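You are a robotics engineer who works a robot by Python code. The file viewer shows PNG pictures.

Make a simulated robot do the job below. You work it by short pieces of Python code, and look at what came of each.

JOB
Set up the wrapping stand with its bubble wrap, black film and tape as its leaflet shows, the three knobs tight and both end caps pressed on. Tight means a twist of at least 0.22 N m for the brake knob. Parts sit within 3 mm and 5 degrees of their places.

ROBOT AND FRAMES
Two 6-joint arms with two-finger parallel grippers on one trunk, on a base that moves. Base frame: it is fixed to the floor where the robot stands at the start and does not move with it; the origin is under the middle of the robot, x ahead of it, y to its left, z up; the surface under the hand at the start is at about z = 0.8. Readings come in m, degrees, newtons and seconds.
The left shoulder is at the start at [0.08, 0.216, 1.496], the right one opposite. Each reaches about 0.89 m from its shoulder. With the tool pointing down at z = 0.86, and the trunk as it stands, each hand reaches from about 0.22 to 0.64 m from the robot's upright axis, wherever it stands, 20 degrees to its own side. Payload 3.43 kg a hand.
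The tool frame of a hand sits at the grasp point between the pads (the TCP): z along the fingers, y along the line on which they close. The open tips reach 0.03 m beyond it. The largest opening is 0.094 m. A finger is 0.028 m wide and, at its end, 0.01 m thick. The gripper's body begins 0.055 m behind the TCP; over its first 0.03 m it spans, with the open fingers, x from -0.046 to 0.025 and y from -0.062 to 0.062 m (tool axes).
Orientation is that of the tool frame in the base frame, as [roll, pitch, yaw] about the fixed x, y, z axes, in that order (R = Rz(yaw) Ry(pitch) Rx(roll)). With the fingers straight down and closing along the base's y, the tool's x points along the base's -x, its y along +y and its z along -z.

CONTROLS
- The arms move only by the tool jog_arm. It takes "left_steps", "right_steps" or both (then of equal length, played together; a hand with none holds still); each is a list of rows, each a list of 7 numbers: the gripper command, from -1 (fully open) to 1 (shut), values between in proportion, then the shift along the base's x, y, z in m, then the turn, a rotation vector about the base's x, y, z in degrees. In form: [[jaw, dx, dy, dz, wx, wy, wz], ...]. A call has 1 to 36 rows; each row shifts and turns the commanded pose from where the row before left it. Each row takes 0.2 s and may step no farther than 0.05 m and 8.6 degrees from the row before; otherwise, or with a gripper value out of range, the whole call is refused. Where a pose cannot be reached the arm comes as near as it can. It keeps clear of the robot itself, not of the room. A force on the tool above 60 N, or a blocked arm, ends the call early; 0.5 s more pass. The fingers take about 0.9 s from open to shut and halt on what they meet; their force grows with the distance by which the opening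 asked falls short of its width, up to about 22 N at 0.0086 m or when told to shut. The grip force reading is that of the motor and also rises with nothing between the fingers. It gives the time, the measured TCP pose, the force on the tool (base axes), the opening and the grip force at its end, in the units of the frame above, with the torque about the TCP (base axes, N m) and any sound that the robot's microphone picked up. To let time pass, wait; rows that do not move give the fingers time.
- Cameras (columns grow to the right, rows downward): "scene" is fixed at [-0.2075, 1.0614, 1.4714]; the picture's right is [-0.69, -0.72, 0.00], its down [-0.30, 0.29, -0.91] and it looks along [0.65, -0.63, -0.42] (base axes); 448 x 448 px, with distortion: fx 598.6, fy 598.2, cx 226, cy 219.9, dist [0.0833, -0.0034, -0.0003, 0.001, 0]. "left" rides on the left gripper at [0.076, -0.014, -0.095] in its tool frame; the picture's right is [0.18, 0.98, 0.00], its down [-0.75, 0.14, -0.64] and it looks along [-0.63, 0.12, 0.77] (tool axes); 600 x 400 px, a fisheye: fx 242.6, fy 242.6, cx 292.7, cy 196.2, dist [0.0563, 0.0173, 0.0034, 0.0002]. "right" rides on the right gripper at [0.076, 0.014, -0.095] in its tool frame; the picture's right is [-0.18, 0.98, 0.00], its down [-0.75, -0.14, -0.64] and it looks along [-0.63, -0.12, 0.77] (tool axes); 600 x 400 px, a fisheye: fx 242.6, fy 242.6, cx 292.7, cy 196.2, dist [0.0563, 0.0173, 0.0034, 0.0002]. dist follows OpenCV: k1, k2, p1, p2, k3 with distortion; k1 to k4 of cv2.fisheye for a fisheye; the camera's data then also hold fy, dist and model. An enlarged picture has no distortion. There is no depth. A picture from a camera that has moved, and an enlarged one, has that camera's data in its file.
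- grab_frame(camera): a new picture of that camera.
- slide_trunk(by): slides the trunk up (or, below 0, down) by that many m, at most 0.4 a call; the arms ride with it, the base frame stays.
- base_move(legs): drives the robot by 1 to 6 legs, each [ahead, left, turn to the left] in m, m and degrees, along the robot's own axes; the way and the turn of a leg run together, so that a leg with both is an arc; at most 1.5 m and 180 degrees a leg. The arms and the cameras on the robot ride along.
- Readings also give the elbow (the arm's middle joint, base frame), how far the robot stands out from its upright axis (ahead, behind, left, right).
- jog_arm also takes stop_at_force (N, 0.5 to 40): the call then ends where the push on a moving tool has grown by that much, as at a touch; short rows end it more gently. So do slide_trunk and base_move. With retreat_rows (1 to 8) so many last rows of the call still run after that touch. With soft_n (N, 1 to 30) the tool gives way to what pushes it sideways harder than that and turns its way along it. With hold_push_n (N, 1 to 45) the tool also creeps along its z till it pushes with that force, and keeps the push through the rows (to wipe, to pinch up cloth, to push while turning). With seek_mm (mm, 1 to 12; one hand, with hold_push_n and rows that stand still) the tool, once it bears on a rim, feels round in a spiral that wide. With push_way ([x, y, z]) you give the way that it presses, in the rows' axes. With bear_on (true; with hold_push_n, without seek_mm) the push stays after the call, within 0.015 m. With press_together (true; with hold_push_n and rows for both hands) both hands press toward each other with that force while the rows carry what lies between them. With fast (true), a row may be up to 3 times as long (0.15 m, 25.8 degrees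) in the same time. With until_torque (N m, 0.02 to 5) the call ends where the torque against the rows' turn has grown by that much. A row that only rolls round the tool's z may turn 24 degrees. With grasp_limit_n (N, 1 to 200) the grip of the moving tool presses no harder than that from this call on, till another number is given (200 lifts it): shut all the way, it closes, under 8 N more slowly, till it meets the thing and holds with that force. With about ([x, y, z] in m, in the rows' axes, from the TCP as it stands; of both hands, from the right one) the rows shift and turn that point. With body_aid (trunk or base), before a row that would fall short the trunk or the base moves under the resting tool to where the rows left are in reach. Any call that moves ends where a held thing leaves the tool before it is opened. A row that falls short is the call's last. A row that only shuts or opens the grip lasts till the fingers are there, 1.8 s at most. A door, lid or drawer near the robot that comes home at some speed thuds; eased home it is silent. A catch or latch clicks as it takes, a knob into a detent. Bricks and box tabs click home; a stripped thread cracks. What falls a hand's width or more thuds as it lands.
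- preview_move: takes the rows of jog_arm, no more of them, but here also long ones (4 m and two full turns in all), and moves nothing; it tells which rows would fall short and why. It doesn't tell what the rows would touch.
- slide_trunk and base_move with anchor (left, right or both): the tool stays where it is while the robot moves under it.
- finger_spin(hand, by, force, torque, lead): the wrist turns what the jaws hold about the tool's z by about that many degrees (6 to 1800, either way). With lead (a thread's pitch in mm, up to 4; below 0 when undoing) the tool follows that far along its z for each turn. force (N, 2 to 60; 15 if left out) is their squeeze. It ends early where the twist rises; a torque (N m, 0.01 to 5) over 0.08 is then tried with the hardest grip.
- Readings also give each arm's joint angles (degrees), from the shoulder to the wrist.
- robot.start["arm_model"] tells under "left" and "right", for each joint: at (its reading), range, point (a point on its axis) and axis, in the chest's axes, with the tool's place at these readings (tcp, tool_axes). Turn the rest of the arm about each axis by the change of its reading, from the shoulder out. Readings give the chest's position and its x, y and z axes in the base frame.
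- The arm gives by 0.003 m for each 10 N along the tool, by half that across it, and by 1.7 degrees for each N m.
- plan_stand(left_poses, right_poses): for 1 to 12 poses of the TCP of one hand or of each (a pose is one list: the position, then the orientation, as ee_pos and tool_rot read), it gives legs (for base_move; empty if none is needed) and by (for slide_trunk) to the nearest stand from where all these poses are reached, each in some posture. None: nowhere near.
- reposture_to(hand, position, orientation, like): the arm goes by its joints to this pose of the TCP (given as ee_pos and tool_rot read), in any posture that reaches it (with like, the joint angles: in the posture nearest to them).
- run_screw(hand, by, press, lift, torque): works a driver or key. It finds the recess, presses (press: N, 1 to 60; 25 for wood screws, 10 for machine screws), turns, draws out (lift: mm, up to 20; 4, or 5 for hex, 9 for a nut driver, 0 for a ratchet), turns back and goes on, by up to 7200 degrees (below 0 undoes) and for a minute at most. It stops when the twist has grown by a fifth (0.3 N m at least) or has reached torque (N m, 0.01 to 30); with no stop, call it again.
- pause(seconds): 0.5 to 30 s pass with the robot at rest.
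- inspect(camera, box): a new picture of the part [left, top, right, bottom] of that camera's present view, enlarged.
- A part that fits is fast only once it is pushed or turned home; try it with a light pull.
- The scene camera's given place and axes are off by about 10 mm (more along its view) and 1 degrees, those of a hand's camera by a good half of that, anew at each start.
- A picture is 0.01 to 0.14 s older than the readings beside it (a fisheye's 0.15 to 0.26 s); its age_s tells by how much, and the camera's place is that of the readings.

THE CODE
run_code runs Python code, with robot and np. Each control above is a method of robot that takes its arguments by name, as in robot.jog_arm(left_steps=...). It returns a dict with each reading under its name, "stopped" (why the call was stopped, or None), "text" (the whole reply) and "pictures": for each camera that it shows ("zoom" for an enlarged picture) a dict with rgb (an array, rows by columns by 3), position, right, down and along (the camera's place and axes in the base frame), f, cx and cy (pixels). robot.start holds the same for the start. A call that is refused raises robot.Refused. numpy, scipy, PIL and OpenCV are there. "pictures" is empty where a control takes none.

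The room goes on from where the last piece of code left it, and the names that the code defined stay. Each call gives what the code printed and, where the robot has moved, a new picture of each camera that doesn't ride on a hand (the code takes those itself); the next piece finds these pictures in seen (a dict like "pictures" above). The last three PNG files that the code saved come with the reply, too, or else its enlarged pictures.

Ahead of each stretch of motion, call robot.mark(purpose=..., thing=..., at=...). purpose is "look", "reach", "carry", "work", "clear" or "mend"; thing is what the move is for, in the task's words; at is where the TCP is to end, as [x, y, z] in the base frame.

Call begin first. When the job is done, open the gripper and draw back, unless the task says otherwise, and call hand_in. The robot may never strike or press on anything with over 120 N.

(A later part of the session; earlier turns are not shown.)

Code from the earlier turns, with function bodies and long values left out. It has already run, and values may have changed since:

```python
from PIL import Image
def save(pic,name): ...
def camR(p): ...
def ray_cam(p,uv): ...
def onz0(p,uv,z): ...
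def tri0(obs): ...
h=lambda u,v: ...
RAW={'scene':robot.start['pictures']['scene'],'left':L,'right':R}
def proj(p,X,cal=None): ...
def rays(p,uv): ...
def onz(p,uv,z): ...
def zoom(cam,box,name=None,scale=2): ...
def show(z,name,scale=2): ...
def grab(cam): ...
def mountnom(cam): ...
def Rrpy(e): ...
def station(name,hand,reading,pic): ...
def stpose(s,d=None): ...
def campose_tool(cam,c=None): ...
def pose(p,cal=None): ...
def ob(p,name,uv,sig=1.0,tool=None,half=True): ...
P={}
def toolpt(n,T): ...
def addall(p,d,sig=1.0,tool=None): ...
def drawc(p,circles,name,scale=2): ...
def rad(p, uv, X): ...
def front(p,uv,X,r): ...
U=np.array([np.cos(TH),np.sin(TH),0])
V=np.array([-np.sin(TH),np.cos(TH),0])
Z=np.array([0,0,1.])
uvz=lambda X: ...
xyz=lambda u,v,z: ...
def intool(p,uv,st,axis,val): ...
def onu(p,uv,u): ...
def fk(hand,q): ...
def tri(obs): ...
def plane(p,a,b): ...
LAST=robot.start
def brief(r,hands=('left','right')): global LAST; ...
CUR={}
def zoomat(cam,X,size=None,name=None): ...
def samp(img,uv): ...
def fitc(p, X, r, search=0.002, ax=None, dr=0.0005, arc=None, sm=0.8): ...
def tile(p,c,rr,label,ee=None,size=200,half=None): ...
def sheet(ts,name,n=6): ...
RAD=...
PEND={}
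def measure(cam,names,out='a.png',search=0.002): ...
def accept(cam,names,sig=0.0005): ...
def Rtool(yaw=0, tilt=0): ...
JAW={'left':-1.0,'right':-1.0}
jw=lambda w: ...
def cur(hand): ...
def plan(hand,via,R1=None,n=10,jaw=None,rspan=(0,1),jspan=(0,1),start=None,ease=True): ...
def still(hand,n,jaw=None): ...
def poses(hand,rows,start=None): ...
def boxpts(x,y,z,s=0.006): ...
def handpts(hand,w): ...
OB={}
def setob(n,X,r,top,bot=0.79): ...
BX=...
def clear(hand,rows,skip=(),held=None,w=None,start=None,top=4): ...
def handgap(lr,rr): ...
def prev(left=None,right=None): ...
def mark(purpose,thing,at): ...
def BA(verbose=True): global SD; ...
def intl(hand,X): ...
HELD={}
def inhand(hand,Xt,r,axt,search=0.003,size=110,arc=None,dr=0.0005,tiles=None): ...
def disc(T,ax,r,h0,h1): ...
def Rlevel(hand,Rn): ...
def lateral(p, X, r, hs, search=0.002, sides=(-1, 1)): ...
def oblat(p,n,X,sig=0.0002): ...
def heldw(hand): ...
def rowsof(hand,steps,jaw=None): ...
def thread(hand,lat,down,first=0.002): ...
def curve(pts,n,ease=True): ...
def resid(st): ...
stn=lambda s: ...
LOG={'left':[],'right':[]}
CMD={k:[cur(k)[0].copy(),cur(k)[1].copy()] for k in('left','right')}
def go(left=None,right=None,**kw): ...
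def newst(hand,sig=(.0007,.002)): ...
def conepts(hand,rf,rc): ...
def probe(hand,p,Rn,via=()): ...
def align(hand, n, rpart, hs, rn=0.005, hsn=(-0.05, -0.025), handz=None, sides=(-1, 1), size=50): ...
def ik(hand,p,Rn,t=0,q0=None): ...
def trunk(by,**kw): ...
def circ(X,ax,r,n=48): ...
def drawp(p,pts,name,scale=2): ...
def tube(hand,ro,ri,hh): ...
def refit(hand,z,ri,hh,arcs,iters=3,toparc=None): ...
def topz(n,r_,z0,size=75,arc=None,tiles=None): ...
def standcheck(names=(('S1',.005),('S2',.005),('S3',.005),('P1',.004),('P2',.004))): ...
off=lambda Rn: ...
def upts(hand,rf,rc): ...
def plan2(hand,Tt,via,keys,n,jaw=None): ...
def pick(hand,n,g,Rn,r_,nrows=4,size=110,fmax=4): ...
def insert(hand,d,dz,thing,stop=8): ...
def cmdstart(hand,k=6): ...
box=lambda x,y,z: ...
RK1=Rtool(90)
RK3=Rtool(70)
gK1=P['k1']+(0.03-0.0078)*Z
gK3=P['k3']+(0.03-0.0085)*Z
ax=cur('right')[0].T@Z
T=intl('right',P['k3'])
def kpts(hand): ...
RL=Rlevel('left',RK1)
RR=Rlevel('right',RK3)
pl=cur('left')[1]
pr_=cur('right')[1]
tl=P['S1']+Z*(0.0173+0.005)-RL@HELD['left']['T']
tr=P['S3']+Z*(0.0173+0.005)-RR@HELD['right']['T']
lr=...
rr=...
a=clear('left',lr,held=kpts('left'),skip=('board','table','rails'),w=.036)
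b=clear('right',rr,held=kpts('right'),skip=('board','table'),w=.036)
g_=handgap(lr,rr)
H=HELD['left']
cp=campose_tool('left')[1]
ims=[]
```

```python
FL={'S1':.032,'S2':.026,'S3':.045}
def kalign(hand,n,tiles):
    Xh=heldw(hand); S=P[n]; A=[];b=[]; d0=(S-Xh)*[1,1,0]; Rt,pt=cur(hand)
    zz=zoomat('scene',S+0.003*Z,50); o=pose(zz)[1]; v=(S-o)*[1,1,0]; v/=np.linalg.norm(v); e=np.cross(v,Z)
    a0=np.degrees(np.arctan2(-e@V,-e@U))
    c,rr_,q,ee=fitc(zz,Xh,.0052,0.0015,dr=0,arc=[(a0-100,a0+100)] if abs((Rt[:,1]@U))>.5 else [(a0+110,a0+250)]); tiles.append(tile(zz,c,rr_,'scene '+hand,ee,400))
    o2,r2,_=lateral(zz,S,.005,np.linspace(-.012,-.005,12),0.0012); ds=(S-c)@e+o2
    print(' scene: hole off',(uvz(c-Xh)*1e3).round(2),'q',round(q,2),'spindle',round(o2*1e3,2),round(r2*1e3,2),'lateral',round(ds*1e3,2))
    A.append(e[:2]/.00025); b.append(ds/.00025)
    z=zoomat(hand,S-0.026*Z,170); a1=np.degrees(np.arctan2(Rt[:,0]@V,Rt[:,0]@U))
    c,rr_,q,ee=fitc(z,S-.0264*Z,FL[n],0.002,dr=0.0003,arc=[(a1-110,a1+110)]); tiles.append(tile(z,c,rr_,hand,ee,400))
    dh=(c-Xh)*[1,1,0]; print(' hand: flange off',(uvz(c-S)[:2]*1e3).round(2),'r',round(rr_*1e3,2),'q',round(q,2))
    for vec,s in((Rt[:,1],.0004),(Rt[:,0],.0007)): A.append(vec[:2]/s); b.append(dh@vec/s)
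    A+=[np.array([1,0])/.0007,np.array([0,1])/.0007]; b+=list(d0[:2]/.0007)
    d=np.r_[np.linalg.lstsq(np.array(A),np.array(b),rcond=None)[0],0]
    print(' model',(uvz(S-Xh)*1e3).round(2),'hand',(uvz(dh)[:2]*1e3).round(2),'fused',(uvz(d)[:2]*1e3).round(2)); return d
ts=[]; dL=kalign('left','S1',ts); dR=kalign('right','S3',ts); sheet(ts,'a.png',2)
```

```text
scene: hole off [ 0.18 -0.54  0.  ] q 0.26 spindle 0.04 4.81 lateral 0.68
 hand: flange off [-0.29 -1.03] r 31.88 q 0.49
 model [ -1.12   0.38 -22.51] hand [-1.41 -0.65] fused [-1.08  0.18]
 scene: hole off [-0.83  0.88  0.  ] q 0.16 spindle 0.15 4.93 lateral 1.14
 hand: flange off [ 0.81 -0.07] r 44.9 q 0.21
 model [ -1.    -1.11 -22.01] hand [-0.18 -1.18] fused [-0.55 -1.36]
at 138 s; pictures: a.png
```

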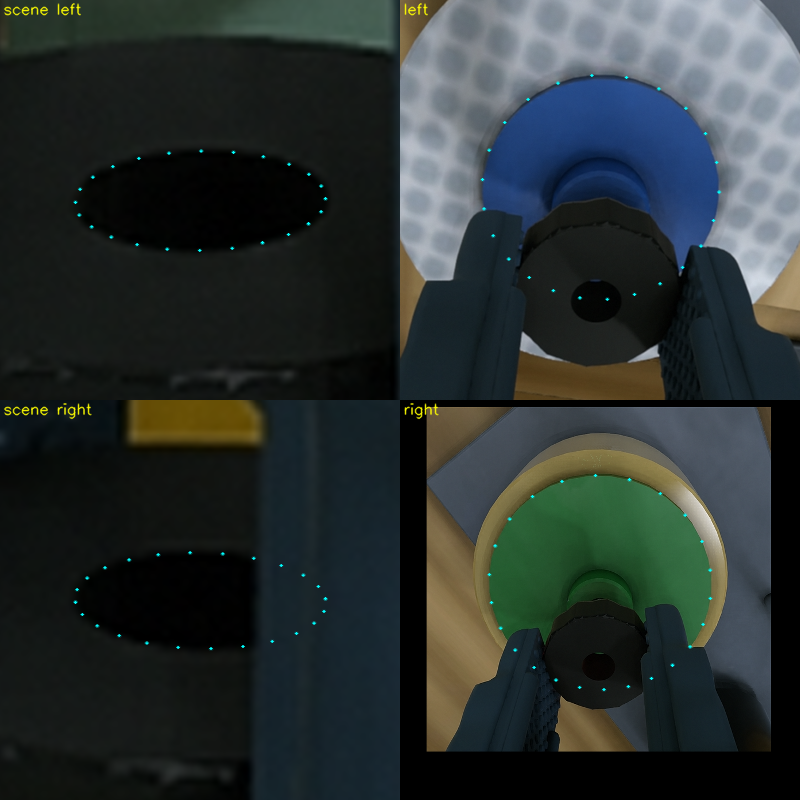

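```python
def upright(hand):
    Rt,pt=cur(hand); w=np.cross(-Rt[:,2],Z); return w
def centre(hand,d,down):
    Rt,pt=cur(hand); w=upright(hand); sh=-np.cross(w,Rt@(HELD[hand]['T']-0.017*HELD[hand]['ax']))
    return [[JAW[hand]]+list(map(float,(d+sh)*k-Z*down*m))+list(map(float,np.degrees(w)*k)) for k,m in((.6,.4),(.4,.6))]
lr=centre('left',dL,0.003)+rowsof('left',[-.0015*Z]*6+[-.002*Z]*5)
rr=centre('right',dR,0.002)+still('right',11)
z0=heldw('left')[2]; zt0=cur('left')[1][2]
mark('work','knob',cur('left')[1]-0.02*Z)
r=go(lr,rr,stop_at_force=4)
newst('left'); print('knob bottom below tip',(P['S1'][2]-(heldw('left')[2]-.0173))*1e3)
zz=zoomat('scene',P['S1']+0.003*Z,36,'a.png'); ts=[]; inhand('left',HELD['left']['T'],.0053,HELD['left']['ax'],0.002,tiles=ts); sheet(ts,'b.png')
```

```text
read-cmd left [0. 0. 0.]
  read-cmd right [0. 0. 0.]
t 141.0 stopped: stopped in row 12 (left hand): the force on the tool changed by as much as was asked; the commanded pose now lies on the row's line, as far along as the tool got
  left uvz [0.6909 0.1609 1.0152] rot [-180.0, 0.0, -71.0] F [2.4, 2.7, -1.9] T [0.07, -0.14, -0.04] w 0.0339 gf 21.7 q [-25.7, 25.0, 0.0, 76.6, 0.0, -101.5, 115.5]
  right uvz [ 0.6901 -0.1162  0.9501] rot [-179.8, 0.0, -91.1] F [0.3, 0.7, -0.3] T [0.01, 0.01, 0.01] w 0.0333 gf 22.2 q [8.2, 16.8, 0.0, 77.0, 0.0, -93.6, -78.0]
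  chest [0.0927, 0.2049, 1.5059] [0.0914, 0.2075, 19.3] | ["left joints allow a turn about the tool's z of: [280.0, -50.0]", "right joints allow a turn about the tool's z of: [250.0, -90.0]", "stopped in row 12 (left hand): the force on the tool changed by as much as was asked; the commanded pose now lies on the row's line, as far along as the tool got"]
knob bottom below tip 10.495229555254282
 inhand left [ 0.31 -0.08 23.4 ] r 5.36 q 0.4
at 141 s; pictures: scene, a.png, b.png
```

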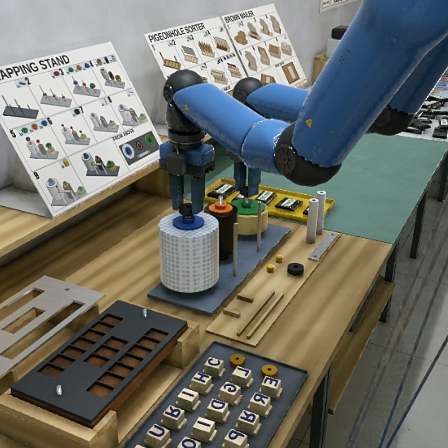

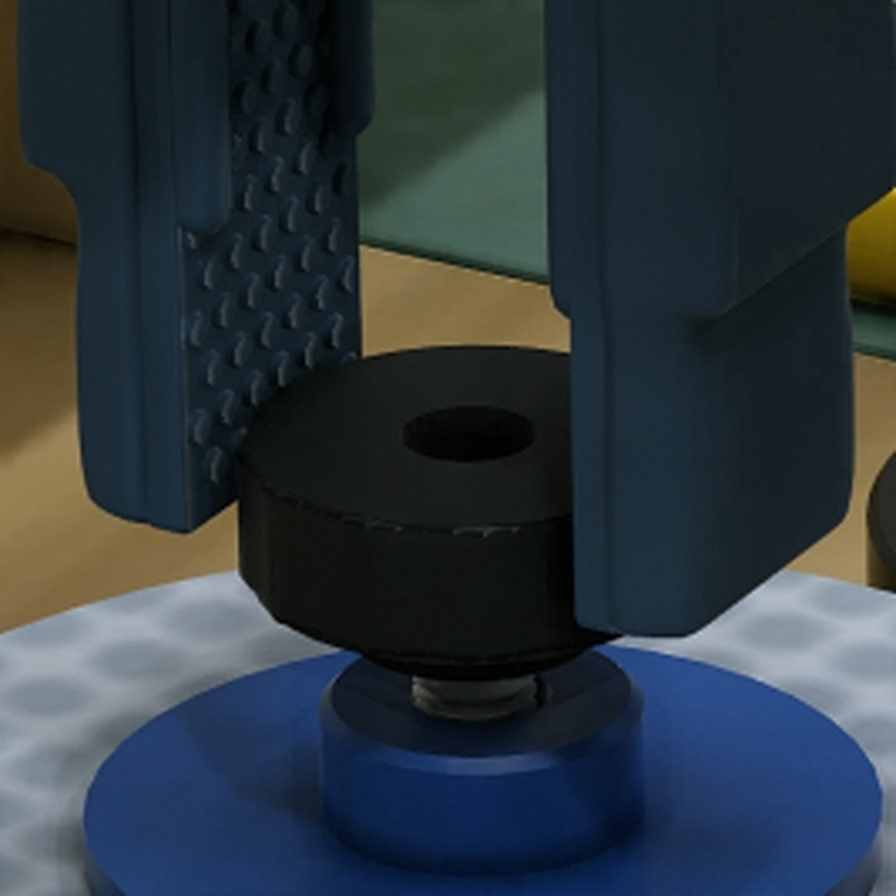

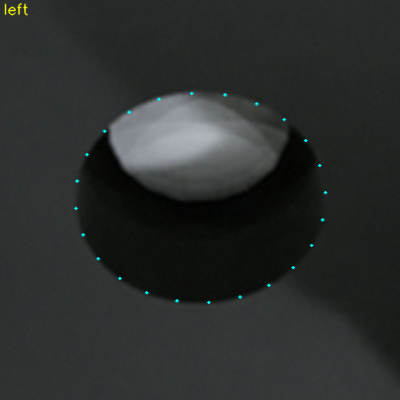

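```python
F=np.array(LAST['left_ft_force'])
r=go(rowsof('left',[np.r_[F[:2]*0.00014,-0.0006]]),None)
def spin(hand,by,**kw):
    r=robot.finger_spin(hand=hand,by=by,**kw); CUR[hand]=None; JAW[hand]=jw(r[hand+'_grip_width'])
    CMD[hand]=[Rrpy(r[hand+'_tool_rot']),np.array(r[hand+'_ee_pos'])]; LOG[hand].clear(); brief(r,[hand]); return r
def knobz(n,tiles=None,name=None):
    X=P[n]; zz=zoomat('scene',X,36,name); return zz
r=spin('left',360,force=15,torque=0.35,lead=1.5)
knobz('S1',name='a.png')
```

```text
read-cmd left [-0.4 -0.2  0.6]
t 141.4 stopped: None
  left uvz [0.6909 0.1609 1.0152] rot [-180.0, 0.0, -71.0] F [0.7, 2.0, 2.2] T [0.07, -0.14, -0.04] w 0.0339 gf 21.9 q [-25.7, 25.0, 0.0, 76.5, 0.0, -101.4, 115.5]
  chest [0.0924, 0.2048, 1.506] [0.0914, 0.2075, 19.3] | ["left joints allow a turn about the tool's z of: [280.0, -50.0]"]
t 158.9 stopped: None
  left uvz [0.6911 0.1603 1.015 ] rot [-179.9, -0.3, 108.8] F [-0.8, -0.6, -0.2] T [0.0, -0.01, -0.03] w 0.0519 gf 0.1 q [-25.8, 25.4, 0.0, 75.7, -0.2, -101.4, -64.6]
  chest [0.0931, 0.2045, 1.5063] [0.0914, 0.2075, 19.3] | ['fingers rolled: 360.0', 'strokes: 3']
at 159 s; pictures: scene, a.png
```

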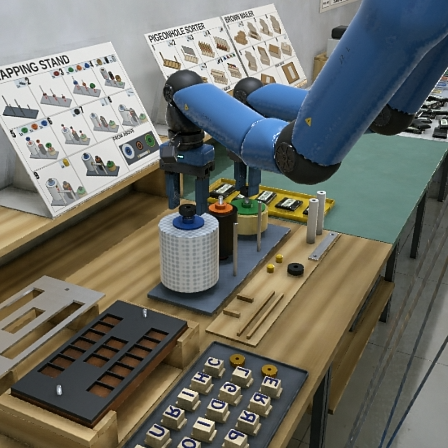

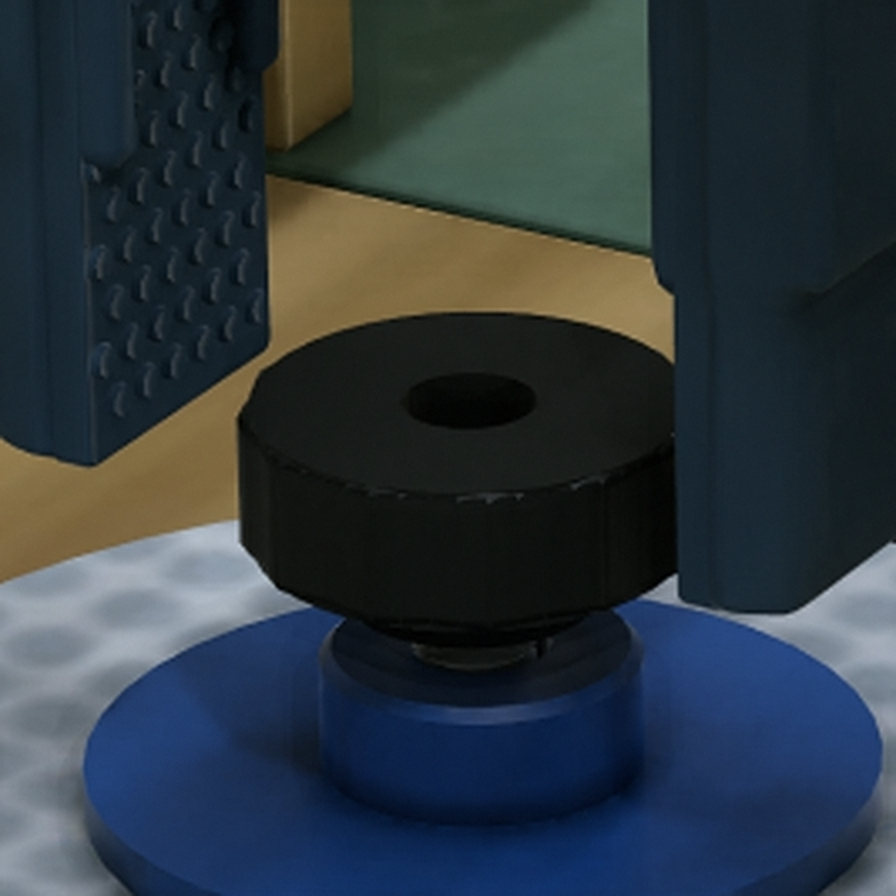

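```python
newst('right'); ts=[]; dR=kalign('right','S3',ts)
rr=rowsof('right',[dR*0.7-.001*Z,dR*.3-.002*Z]+[-.003*Z]*2+[-.002*Z,-.0015*Z]+[-.001*Z]*5)
mark('work','knob',cur('right')[1]-0.014*Z)
r=go(None,rr,stop_at_force=4)
newst('right'); print('knob bottom below tip',(P['S3'][2]-(heldw('right')[2]-.0173))*1e3)
def ktop(n,z0,tiles=None,arc=None):
    X=P[n]*[1,1,0]+Z*z0; zz=zoomat('scene',X,50); c,rr_,q,ee=fitc(zz,X,.0052,0.004,dr=0,arc=arc)
    o=pose(zz)[1]; dd=c-o; t=((X-o)[:2]@dd[:2])/(dd[:2]@dd[:2]); Q=o+t*dd
    print(' knob',n,'top z',round(Q[2],5),'over tip mm',round((Q[2]-P[n][2])*1e3,2),'lateral',round(np.cross((X-o)[:2]/np.linalg.norm((X-o)[:2]),(Q-X)[:2])*1e3,2),'q',round(q,2))
    if tiles is not None: tiles.append(tile(zz,c,rr_,n,ee,400,half=90))
    return Q[2]
ts=[]; kz1=ktop('S1',0.9905,ts); kz3=ktop('S3',heldw('right')[2],ts,arc=[(-75,125)]); sheet(ts,'a.png')
zoomat('scene',P['S3'],36,'b.png')
```

```text
scene: hole off [0.19 0.18 0.  ] q 0.15 spindle 0.17 4.95 lateral 0.14
 hand: flange off [-0.27  0.3 ] r 44.84 q 0.21
 model [  0.54  -0.52 -19.74] hand [ 0.27 -0.23] fused [ 0.16 -0.5 ]
  read-cmd right [0. 0. 0.]
t 161.0 stopped: stopped in row 8 (right hand): the force on the tool changed by as much as was asked; the commanded pose now lies on the row's line, as far along as the tool got
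  right uvz [ 0.6904 -0.1173  0.937 ] rot [-179.9, 0.0, -91.1] F [-1.9, 0.6, -0.4] T [0.03, 0.05, 0.0] w 0.0332 gf 22.3 q [8.2, 17.1, 0.0, 74.3, 0.0, -91.3, -78.1]
  chest [0.0928, 0.2046, 1.5062] [0.0913, 0.2075, 19.3] | ["right joints allow a turn about the tool's z of: [250.0, -90.0]", "stopped in row 8 (right hand): the force on the tool changed by as much as was asked; the commanded pose now lies on the row's line, as far along as the tool got"]
knob bottom below tip 10.891891016258981
 knob S1 top z 0.99017 over tip mm 4.62 lateral -0.1 q 0.22
 knob S3 top z 0.91455 over tip mm 6.02 lateral -0.23 q 0.29
at 161 s; pictures: scene, a.png, b.png
```

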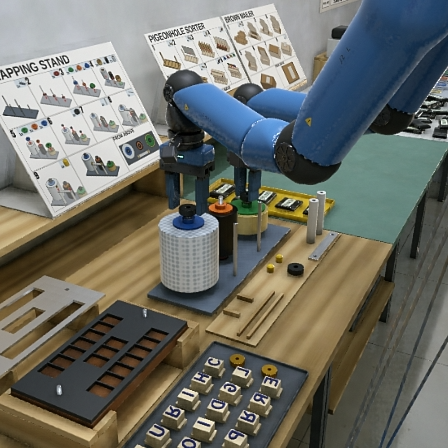

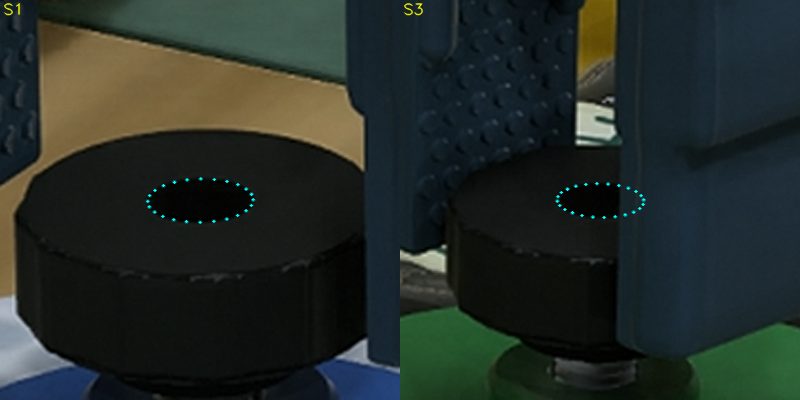

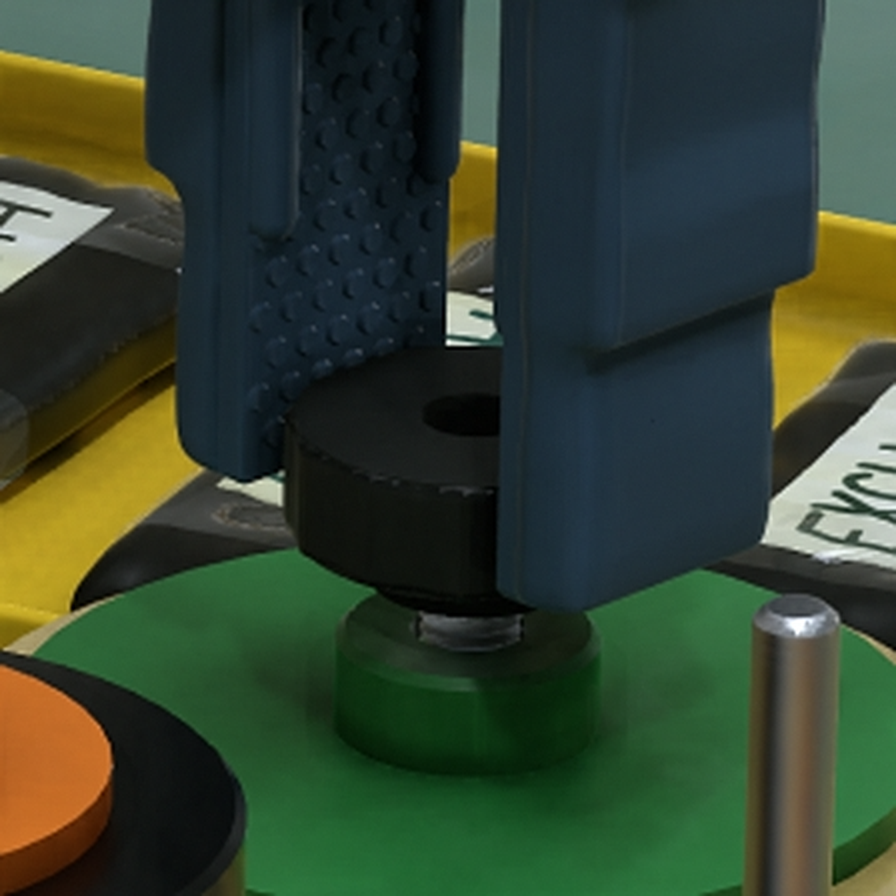

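```python
newst('left'); Rt,pt=cur('left'); T=inhand('left',intl('left',P['S1']*[1,1,0]+Z*kz1),.0053,Rt.T@Z,0.002)
cl=Rt@np.r_[T[:2],0]; print(uvz(cl)*1e3,uvz(P['S1']-pt)*1e3)
cl=(cl+(P['S1']-pt))/2*[1,1,0]; dzl=T[2]-0.020
def roll(jaw,deg,n):
    w=np.ones(n); w[0]=w[-1]=0.6; w*=deg/w.sum(); assert abs(w).max()<=24
    return [[jaw,0,0,0,0,0,-float(a)] for a in w]
OPN=jw(0.044)
F=np.array(LAST['right_ft_force'])
lr=rowsof('left',[cl-dzl*Z],OPN)+roll(OPN,-210,11); rr=rowsof('right',[np.r_[F[:2]*0.00014,-0.0008]],1.0)+roll(1.0,240,11)
if prev(lr,rr):
    mark('work','knobs',cur('right')[1]-0.005*Z)
    r=go(lr,rr,until_torque=0.15)
    ts=[]; kz3=ktop('S3',0.9135,ts); sheet(ts,'a.png')
```

```text
inhand left [-0.23 -0.19 24.59] r 5.41 q 0.23
[-0.1958 -0.2257 -0.0007] [ -0.0295  -0.2633 -29.2168]
 preview: every row is in reach
  read-cmd left [ 0.1 -0.8 -1.3]
  read-cmd right [ 1.  -0.2 -0.8]
t 163.9 stopped: None
  left uvz [0.6911 0.1593 1.0091] rot [-179.8, -0.1, -41.2] F [-0.3, -0.6, -0.3] T [-0.01, -0.02, 0.0] w 0.0438 gf 0.0 q [-25.8, 25.0, 0.0, 75.4, 0.0, -100.0, 145.4]
  right uvz [ 0.6912 -0.1173  0.9354] rot [180.0, 0.1, 29.0] F [-0.7, -2.0, -1.2] T [-0.03, -0.03, 0.07] w 0.0331 gf 22.0 q [8.2, 17.0, 0.0, 74.2, -0.1, -91.3, 162.0]
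  chest [0.0933, 0.2045, 1.5062] [0.0913, 0.2075, 19.3] | ["left joints allow a turn about the tool's z of: [310.0, -20.0]", "right joints allow a turn about the tool's z of: [10.0, -330.0]"]
 knob S3 top z 0.91455 over tip mm 6.02 lateral -5.07 q 1.0
at 164 s; pictures: scene, a.png
```

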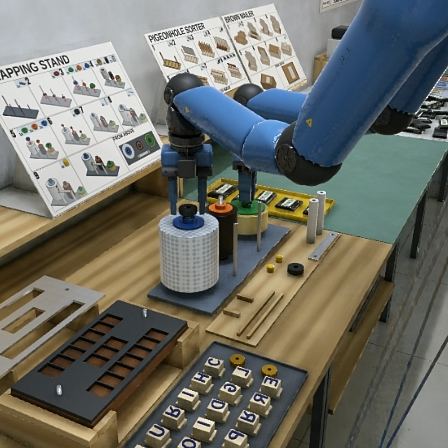

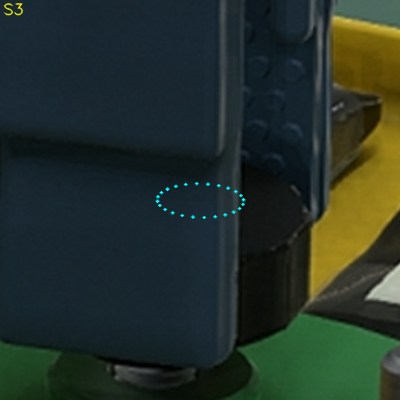

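```python
import io,contextlib
def quiet(f,*a,**k):
    with contextlib.redirect_stdout(io.StringIO()): return f(*a,**k)
def line(r,hands=('left','right')):
    print(r['time_s'],r['stopped'],*[(k,'z',r[k+'_ee_pos'][2],'F',r[k+'_ft_force'],'Tz',r[k+'_ft_torque'][2],'w',r[k+'_grip_width'],'q7',r[k+'_joint angles'][6]) for k in hands],[l for l in r['text'].split('\n') if 'sound' in l or 'heard' in l])
def cycle(turner,deg,back):
    other='left' if turner=='right' else 'right'
    r=quiet(go,**{turner:still(turner,1,1.0),other:still(other,1,OPN)})
    if not(0.032<r[turner+'_grip_width']<0.038 and r[other+'_grip_width']>0.041): line(r); print('grip not as expected'); return False
    n=int(np.ceil(max(deg,back)/24+0.8)); dz=deg/360*0.0015
    a=roll(1.0,deg,n)+rowsof(turner,[-dz*Z],1.0); b=roll(OPN,-back,n)+still(other,1,OPN)
    r=quiet(go,**{turner:a,other:b},until_torque=0.15); line(r)
    return r['stopped'] is None and np.linalg.norm(r[turner+'_ft_force'])<10
ok=cycle('left',300,300) and cycle('right',300,300) and cycle('left',300,300)
ts=[]; ktop('S1',0.9877,ts); ktop('S3',0.9123,ts); sheet(ts,'a.png')
zoom('scene',[165,180,275,250],'b.png')
```

```text
168.3 None ('left', 'z', 1.0085, 'F', [1.4, 2.6, -1.2], 'Tz', 0.04, 'w', 0.0337, 'q7', -154.7) ('right', 'z', 0.9358, 'F', [0.2, 0.0, 0.2], 'Tz', 0.02, 'w', 0.0443, 'q7', -138.3) []
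172.4 None ('left', 'z', 1.0084, 'F', [0.8, -0.6, -0.2], 'Tz', 0.02, 'w', 0.0438, 'q7', 145.5) ('right', 'z', 0.9345, 'F', [-2.1, -1.0, 0.9], 'Tz', 0.05, 'w', 0.0331, 'q7', 161.8) []
177.0 None ('left', 'z', 1.0084, 'F', [-0.6, 2.6, 1.1], 'Tz', 0.03, 'w', 0.0338, 'q7', -154.9) ('right', 'z', 0.9346, 'F', [0.1, 0.9, 0.6], 'Tz', 0.02, 'w', 0.0443, 'q7', -138.1) []
 knob S1 top z 0.98878 over tip mm 3.23 lateral 3.21 q 1.11
 knob S3 top z 0.91232 over tip mm 3.79 lateral -0.17 q 0.2
at 177 s; pictures: scene, a.png, b.png
```

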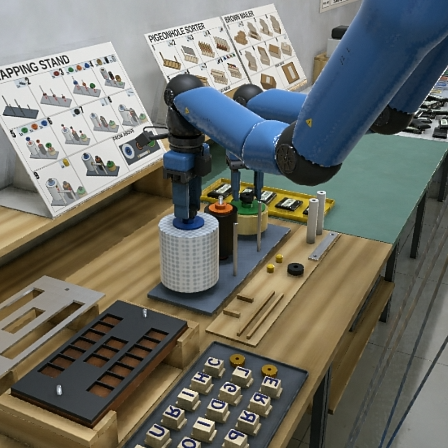

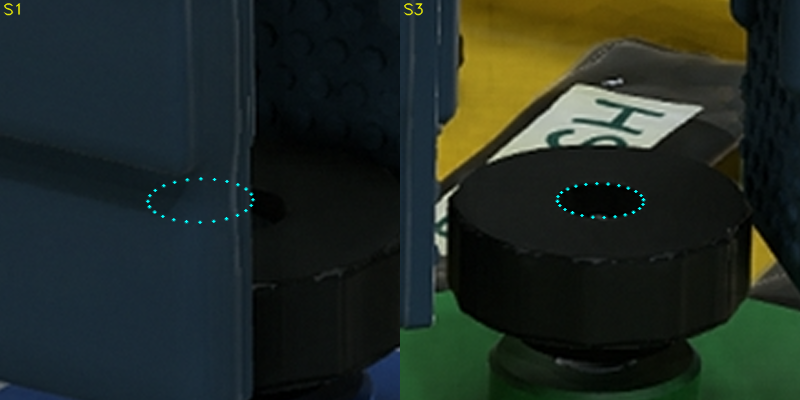

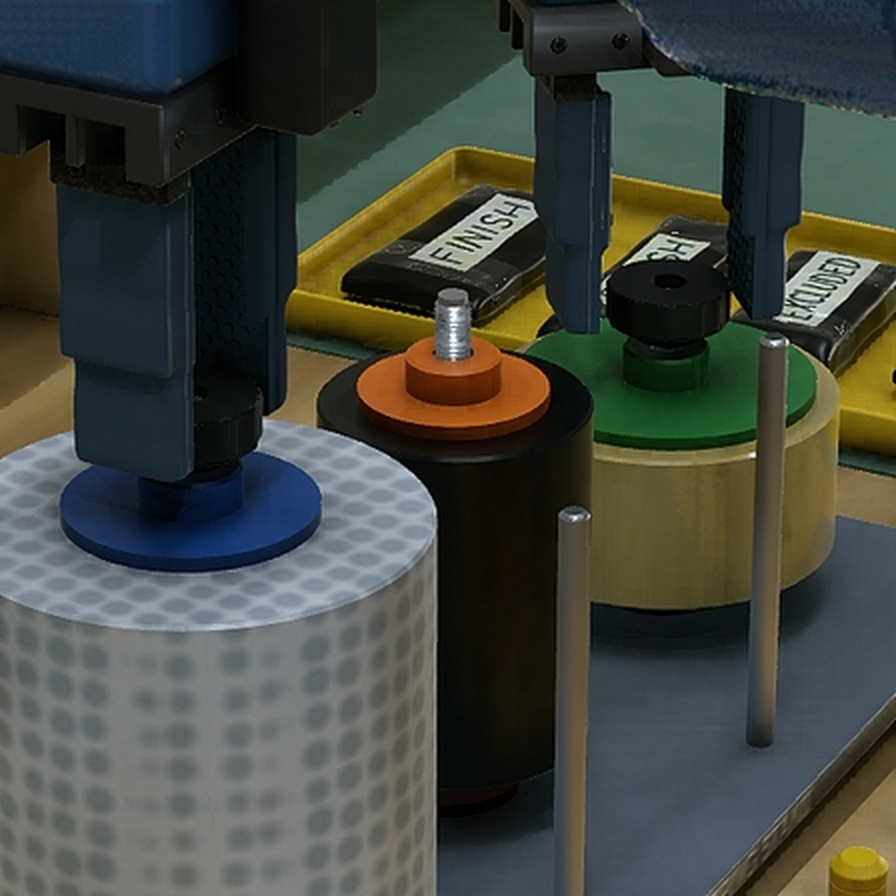

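```python
ok=cycle('right',300,300)
ts=[]; kz1=ktop('S1',0.9877,ts); sheet(ts,'a.png')
zz=zoomat('scene',P['S1']-0.008*Z,24); drawc(zz,[(P['S1']-.0165*Z,.0115),(P['S1']*[1,1,0]+Z*(kz1-.017),.011)],'b.png')
```

```text
181.2 None ('left', 'z', 1.0082, 'F', [-0.1, 0.1, 0.1], 'Tz', 0.0, 'w', 0.0439, 'q7', 145.6) ('right', 'z', 0.9324, 'F', [-1.9, -0.9, 0.7], 'Tz', 0.03, 'w', 0.033, 'q7', 162.0) []
 knob S1 top z 0.98767 over tip mm 2.13 lateral -0.04 q 0.38
at 181 s; pictures: scene, a.png, b.png
```

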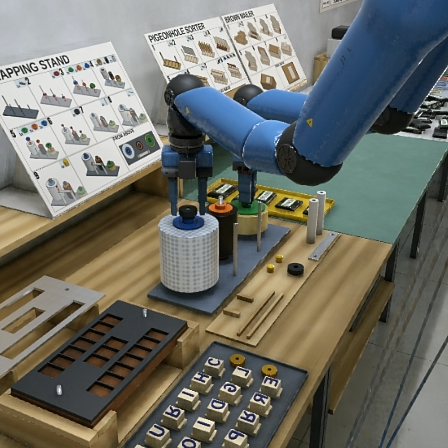

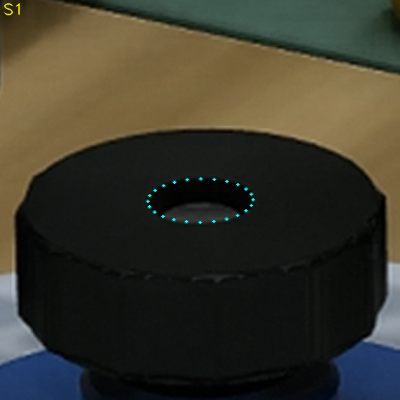

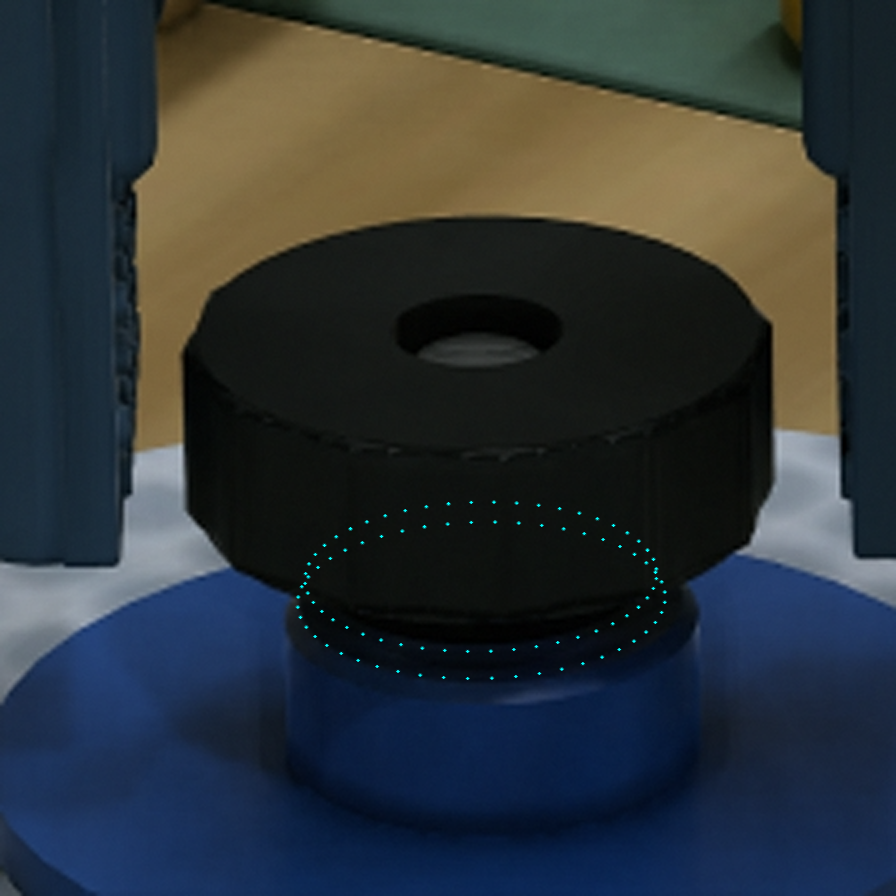

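```python
ok=cycle('left',300,300) and cycle('right',300,300) and cycle('left',120,300)
if ok:
    r=spin('left',360,force=22,torque=0.35,lead=1.5)
ts=[]; ktop('S1',0.9857,ts); ktop('S3',0.9098,ts); sheet(ts,'a.png')
zoom('scene',[165,180,275,250],'b.png')
```

```text
185.6 None ('left', 'z', 1.0063, 'F', [2.1, 3.4, 0.2], 'Tz', 0.04, 'w', 0.0339, 'q7', -154.9) ('right', 'z', 0.9337, 'F', [-0.4, -0.7, 0.4], 'Tz', -0.02, 'w', 0.0443, 'q7', -138.1) []
190.6 None ('left', 'z', 1.0072, 'F', [-0.7, -0.4, 0.4], 'Tz', -0.01, 'w', 0.0436, 'q7', 145.5) ('right', 'z', 0.9322, 'F', [1.3, 2.3, 0.1], 'Tz', -0.06, 'w', 0.0331, 'q7', 162.0) []
195.8 None ('left', 'z', 1.0056, 'F', [-5.4, 2.5, 0.0], 'Tz', 0.04, 'w', 0.0338, 'q7', 25.3) ('right', 'z', 0.932, 'F', [-0.5, 0.4, 1.0], 'Tz', 0.01, 'w', 0.0442, 'q7', -138.1) []
t 210.6 stopped: the twist at the wrist rose to the torque asked for
  left uvz [0.6886 0.1615 1.0048] rot [-179.6, -0.4, 114.9] F [0.2, 0.4, 0.7] T [-0.02, 0.03, -0.02] w 0.0522 gf 0.2 q [-25.7, 25.2, 0.0, 74.2, -0.1, -100.0, -58.5]
  chest [0.0938, 0.2034, 1.5065] [0.0913, 0.2075, 19.3] | ['fingers rolled: 142.0', 'strokes: 3', 'stopped: the twist at the wrist rose to the torque asked for']
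 knob S1 top z 0.98507 over tip mm -0.48 lateral -0.05 q 1.15
 knob S3 top z 0.90975 over tip mm 1.22 lateral -0.15 q 0.52
at 211 s; pictures: scene, a.png, b.png
```

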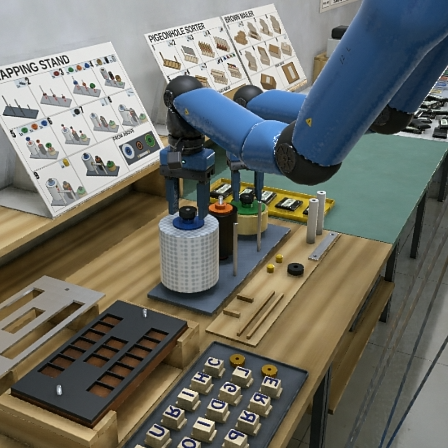

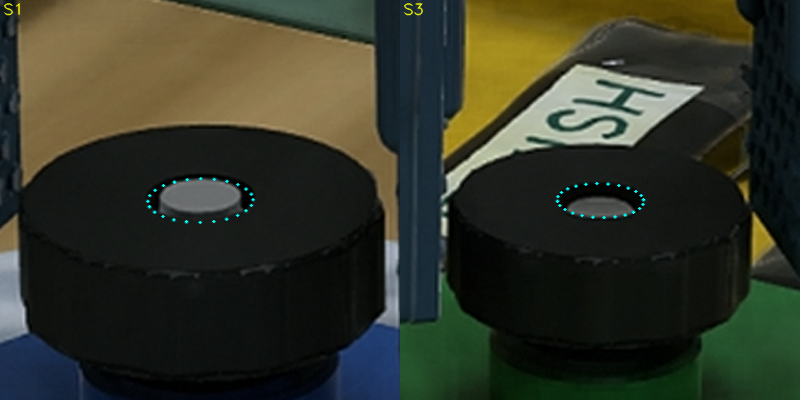

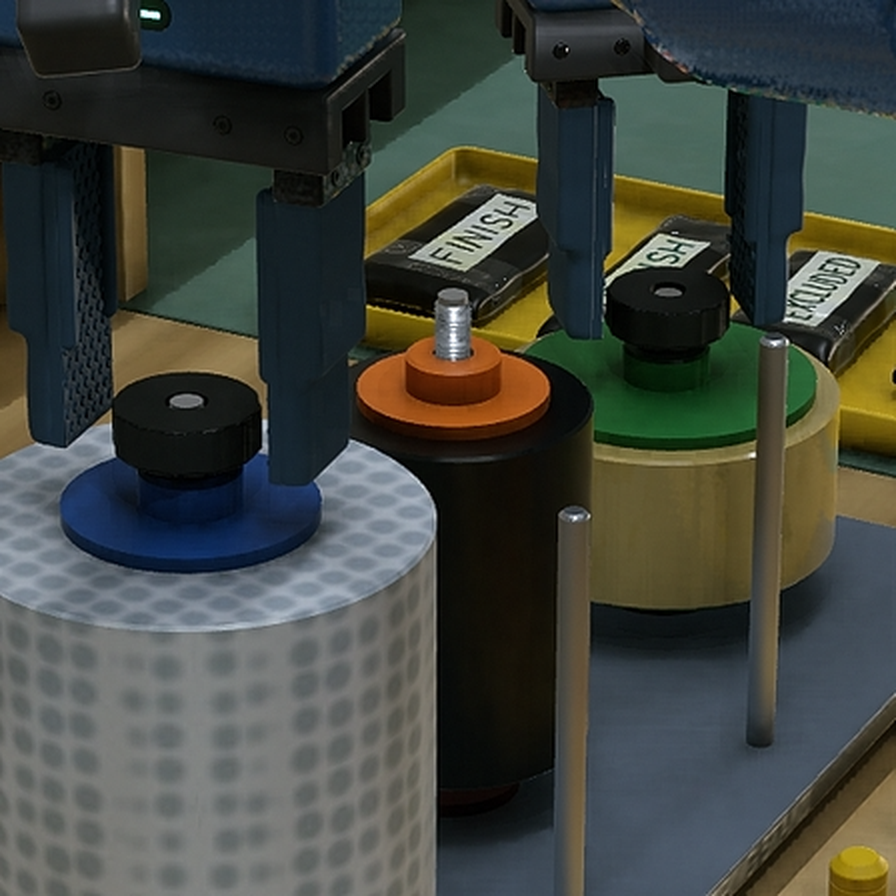

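```python
setob('K1',P['S1'],.0185,.9857)
pl=cur('left')[1]; wl=xyz(0.40,0.27,0.90)
r=quiet(go,None,still('right',1,1.0)); line(r,['right'])
lr=plan('left',[pl+0.045*Z,xyz(0.60,0.21,1.045),xyz(0.44,0.265,0.99),wl],None,13)
rr=roll(1.0,240,12)+rowsof('right',[-0.001*Z],1.0)
a=clear('left',lr,top=5); g_=handgap(lr,rr); print(g_)
if prev(lr,rr) and a>0.003:
    mark('work','knob',cur('right')[1]-0.0015*Z)
    r=go(lr,rr,until_torque=0.15)
    if r['stopped'] is None:
        r=spin('right',360,force=22,torque=0.35,lead=1.5)
zoom('scene',[165,180,275,250],'b.png')
```

```text
211.6 None ('right', 'z', 0.932, 'F', [-1.5, -0.3, 1.5], 'Tz', -0.03, 'w', 0.0335, 'q7', -138.1) []
 clear left [('K1', 4.8, 0), ('H1', 14.7, 0), ('S1', 17.4, 1), ('U1', 19.3, 0), ('B', 23.2, 0)] max step 0.046 0.0
0.172
 preview: every row is in reach
  read-cmd left [-0.2 -0.6  1.6]
  read-cmd right [ 0.6  1.1 -0.5]
t 214.7 stopped: None
  left uvz [0.4    0.2696 0.9014] rot [-179.6, -0.4, 115.0] F [-0.4, -0.2, -0.1] T [0.01, 0.01, -0.02] w 0.0522 gf 0.0 q [-33.6, -24.0, 0.0, 110.9, -0.1, -87.4, -50.7]
  right uvz [ 0.6909 -0.116   0.931 ] rot [-179.8, -0.4, 88.8] F [-1.9, 2.2, 0.7] T [0.01, 0.0, 0.06] w 0.0335 gf 22.0 q [8.4, 17.4, 0.0, 72.8, 0.4, -90.4, 101.9]
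  chest [0.0929, 0.2064, 1.5068] [0.0914, 0.2075, 19.3] | ["left joints allow a turn about the tool's z of: [120.0, -220.0]", "right joints allow a turn about the tool's z of: [70.0, -270.0]"]
t 235.9 stopped: the twist at the wrist rose to the torque asked for
  right uvz [ 0.6917 -0.1164  0.9305] rot [179.8, -0.7, -150.4] F [0.2, 0.2, -0.7] T [-0.03, 0.0, -0.02] w 0.0509 gf 0.1 q [8.2, 17.8, 0.0, 72.1, -0.1, -90.6, -18.8]
  chest [0.0926, 0.205, 1.5064] [0.0914, 0.2075, 19.3] | ['fingers rolled: 78.0', 'strokes: 3', 'stopped: the twist at the wrist rose to the torque asked for']
at 236 s; pictures: scene, b.png
```

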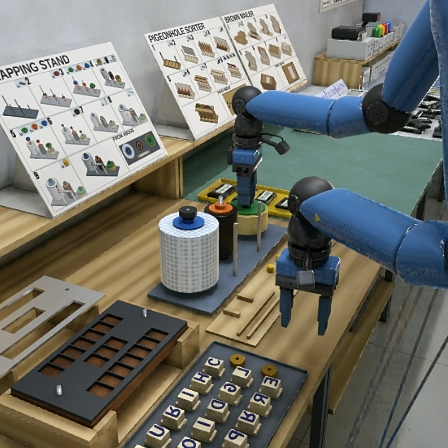

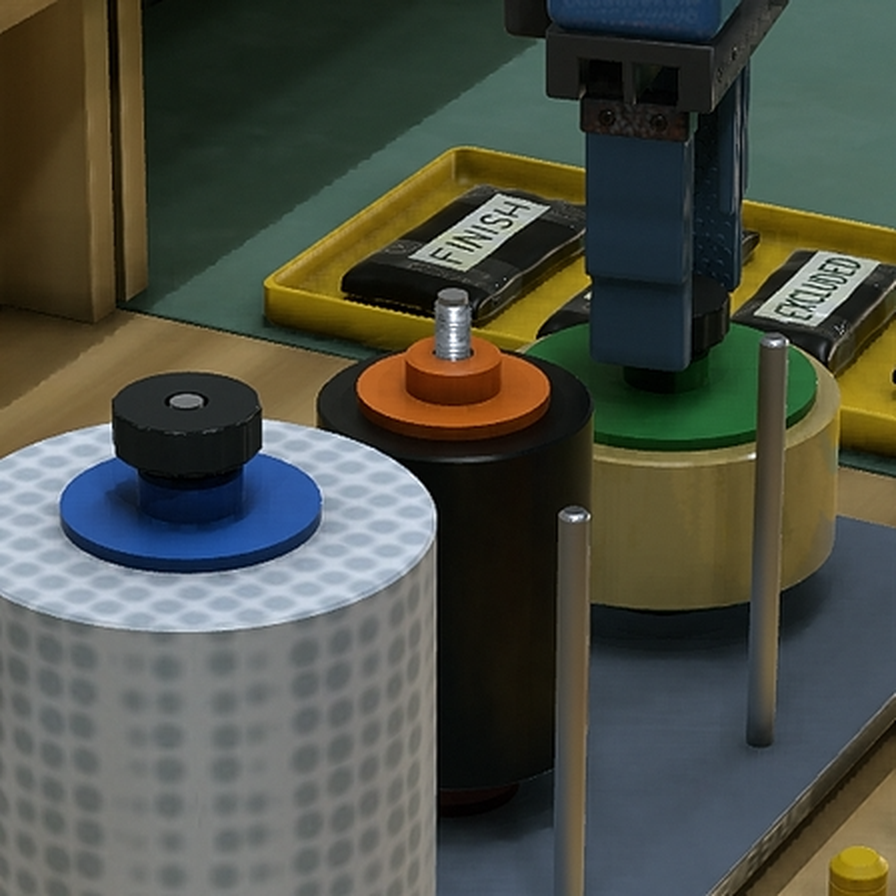

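```python
import inspect as _i
print(OB.keys()); print(BX)
print({k:np.round(uvz(v),4).tolist() for k,v in P.items()})
print(RAD)
```

```text
dict_keys(['k2', 'r1', 'r2', 'c1', 'c2', 'S1', 'S2', 'S3', 'P1', 'P2', 'C1', 'C3', 'C2', 'F', 'T', 'B', 'U3', 'H3', 'U2', 'H2', 'U1', 'H1', 'K1'])
{'plate': (0.6, 0.748, -0.186, 0.23, 0.812), 'board': (0.483, 0.587, -0.235, 0.275, 0.805), 'table': (0.36, 1.2, -1, 1, 0.8), 'shelf': (0.94, 1.3, -1, 1, 0.95), 'leaf': (0.95, 1.3, -0.2, 0.3, 1.3), 'neigh': (0.57, 0.93, 0.325, 0.8, 0.895), 'tray': (0.385, 0.57, 0.3, 0.8, 0.835), 'rails': (0.501, 0.529, 0.096, 0.268, 0.813), 'blkA': (0.5365, 0.578, 0.143, 0.15, 0.815), 'blkB': (0.5365, 0.578, 0.211, 0.218, 0.815), 'bar': (0.489, 0.511, -0.219, -0.066, 0.812)}
{'gl': [0.4228, -0.1665, 0.8292], 'bu': [0.4224, -0.0336, 0.8292], 'ou': [0.439, 0.0616, 0.8292], 'w3': [0.5254, 0.0696, 0.8092], 'w2': [0.5152, 0.1247, 0.8174], 'k2': [0.5152, 0.0027, 0.8223], 'k3': [0.5525, -0.1133, 0.8222], 'r1': [0.537, -0.1543, 0.915], 'r2': [0.5372, -0.2071, 0.915], 'b1': [0.5008, -0.0823, 0.8109], 'c1': [0.5669, 0.0205, 0.8204], 'c2': [0.567, -0.0297, 0.8203], 'plC': [0.6008, -0.1877, 0.8122], 'w1': [0.5136, 0.2405, 0.8174], 'k1': [0.5505, 0.1808, 0.8224], 'ol': [0.4328, 0.1509, 0.8292], 'bl': [0.4141, 0.2323, 0.8292], 'bdA': [0.4839, 0.2751, 0.8048], 'bdB': [0.587, 0.2757, 0.8048], 'y1': [0.4957, 0.3322, 0.8132], 'y2': [0.4356, 0.3322, 0.8132], 'S1': [0.6905, 0.1606, 0.9855], 'S2': [0.6905, 0.0209, 0.9606], 'S3': [0.6907, -0.1172, 0.9085], 'P1': [0.6234, 0.0827, 0.9373], 'P2': [0.6236, -0.041, 0.9374], 'plA': [0.7493, 0.2306, 0.8122], 'plB': [0.6007, 0.23, 0.8122], 'plD': [0.7483, -0.1875, 0.8122], 'gu': [0.8285, -0.1777, 0.8292], 'S1b': [0.6906, 0.1606, 0.8123], 'S2b': [0.6905, 0.0209, 0.8122], 'S3b': [0.6907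, -0.1172, 0.8122], 'P1b': [0.6235, 0.0827, 0.8123], 'P2b': [0.6236, -0.041, 0.8123], 'blk': [0.8404, 0.0982, 0.8993], 'bub': [0.8391, 0.2624, 0.9245], 'tape': [0.8263, -0.0421, 0.8474], 'b2': [0.4996, -0.2068, 0.8109], 'w3n': [0.5553, 0.0623, 0.8092], 'w2_0': [0.5136, 0.1247, 0.8174], 'k1_0': [0.5489, 0.1809, 0.8224], 'k2_0': [0.5136, 0.0028, 0.8223], 'k3_0': [0.5511, -0.113, 0.8222], 'c1_0': [0.5656, 0.0208, 0.8204], 'c2_0': [0.5654, -0.0296, 0.8203], 'r1_0': [0.5356, -0.1541, 0.915], 'r2_0': [0.5356, -0.207, 0.915], 'b1_0': [0.4994, -0.0823, 0.8109], 'b2_0': [0.4983, -0.2065, 0.8109]}
{'w1': 0.02, 'w2': 0.02, 'w3': 0.02, 'k1': 0.0052, 'k2': 0.0052, 'k3': 0.0052, 'bl': 0.0054, 'ol': 0.0054, 'gl': 0.0054, 'bu': 0.0054, 'ou': 0.0054, 'gu': 0.0054, 'r1': 0.011, 'r2': 0.011, 'b1': 0.0047, 'b2': 0.0047, 'y1': 0.003, 'y2': 0.003, 'S1': 0.004, 'S2': 0.004, 'S3': 0.004, 'P1': 0.0023, 'P2': 0.0023, 'c1': 0.0046, 'c2': 0.0046, 'blk': 0.019, 'bub': 0.0253, 'tape': 0.0385, 'w3n': 0.02}
at 236 s; pictures: none, as the robot has not moved
```

```python
import dis, linecache
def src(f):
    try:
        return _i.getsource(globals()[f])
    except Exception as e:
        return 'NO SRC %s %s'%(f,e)
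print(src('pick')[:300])
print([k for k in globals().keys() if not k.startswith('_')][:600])
```

```text
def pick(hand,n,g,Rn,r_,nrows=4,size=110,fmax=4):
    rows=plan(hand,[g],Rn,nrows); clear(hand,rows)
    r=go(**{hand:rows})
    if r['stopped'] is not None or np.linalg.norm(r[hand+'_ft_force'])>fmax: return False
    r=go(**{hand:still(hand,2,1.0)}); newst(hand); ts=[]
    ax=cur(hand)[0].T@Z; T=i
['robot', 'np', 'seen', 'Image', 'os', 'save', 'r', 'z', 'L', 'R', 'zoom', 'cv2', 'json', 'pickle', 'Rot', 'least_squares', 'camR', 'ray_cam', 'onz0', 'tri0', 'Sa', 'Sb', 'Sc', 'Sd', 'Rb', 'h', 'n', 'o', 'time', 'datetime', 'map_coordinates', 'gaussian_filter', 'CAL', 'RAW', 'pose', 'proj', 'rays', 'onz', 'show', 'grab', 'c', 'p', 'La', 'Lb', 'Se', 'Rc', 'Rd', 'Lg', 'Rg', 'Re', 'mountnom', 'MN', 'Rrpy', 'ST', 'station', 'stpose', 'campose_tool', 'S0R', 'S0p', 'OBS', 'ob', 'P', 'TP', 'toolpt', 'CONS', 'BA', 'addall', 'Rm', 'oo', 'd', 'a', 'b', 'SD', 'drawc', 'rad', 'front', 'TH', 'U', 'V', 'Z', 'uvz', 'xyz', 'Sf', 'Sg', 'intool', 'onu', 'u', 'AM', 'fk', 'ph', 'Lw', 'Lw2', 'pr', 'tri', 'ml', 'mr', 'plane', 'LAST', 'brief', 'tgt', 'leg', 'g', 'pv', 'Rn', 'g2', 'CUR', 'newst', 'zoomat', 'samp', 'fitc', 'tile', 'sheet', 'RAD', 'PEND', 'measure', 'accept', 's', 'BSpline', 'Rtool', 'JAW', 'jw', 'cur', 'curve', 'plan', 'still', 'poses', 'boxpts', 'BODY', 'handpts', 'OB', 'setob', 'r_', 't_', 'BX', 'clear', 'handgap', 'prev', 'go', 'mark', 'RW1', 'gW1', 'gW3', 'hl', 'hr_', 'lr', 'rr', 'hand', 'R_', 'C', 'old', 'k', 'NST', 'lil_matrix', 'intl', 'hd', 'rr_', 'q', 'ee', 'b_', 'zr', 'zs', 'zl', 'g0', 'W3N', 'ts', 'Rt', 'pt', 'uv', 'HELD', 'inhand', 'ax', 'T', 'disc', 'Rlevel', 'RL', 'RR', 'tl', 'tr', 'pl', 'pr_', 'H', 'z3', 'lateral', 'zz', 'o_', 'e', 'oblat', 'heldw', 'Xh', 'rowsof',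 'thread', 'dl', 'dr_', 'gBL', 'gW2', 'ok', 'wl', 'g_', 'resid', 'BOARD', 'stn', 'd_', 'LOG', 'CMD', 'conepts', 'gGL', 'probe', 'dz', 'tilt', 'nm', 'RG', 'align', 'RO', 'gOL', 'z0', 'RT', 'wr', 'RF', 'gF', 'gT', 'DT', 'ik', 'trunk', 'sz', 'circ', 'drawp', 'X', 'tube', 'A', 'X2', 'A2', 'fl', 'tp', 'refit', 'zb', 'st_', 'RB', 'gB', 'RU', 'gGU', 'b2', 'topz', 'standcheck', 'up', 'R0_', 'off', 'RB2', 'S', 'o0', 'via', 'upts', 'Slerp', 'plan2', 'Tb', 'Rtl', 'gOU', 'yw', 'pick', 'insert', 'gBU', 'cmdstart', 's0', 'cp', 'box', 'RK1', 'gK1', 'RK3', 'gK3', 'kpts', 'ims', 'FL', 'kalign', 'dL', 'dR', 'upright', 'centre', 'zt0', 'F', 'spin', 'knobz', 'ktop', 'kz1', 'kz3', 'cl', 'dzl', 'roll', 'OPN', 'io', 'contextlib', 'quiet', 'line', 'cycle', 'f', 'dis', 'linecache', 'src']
at 236 s; pictures: none, as the robot has not moved
```

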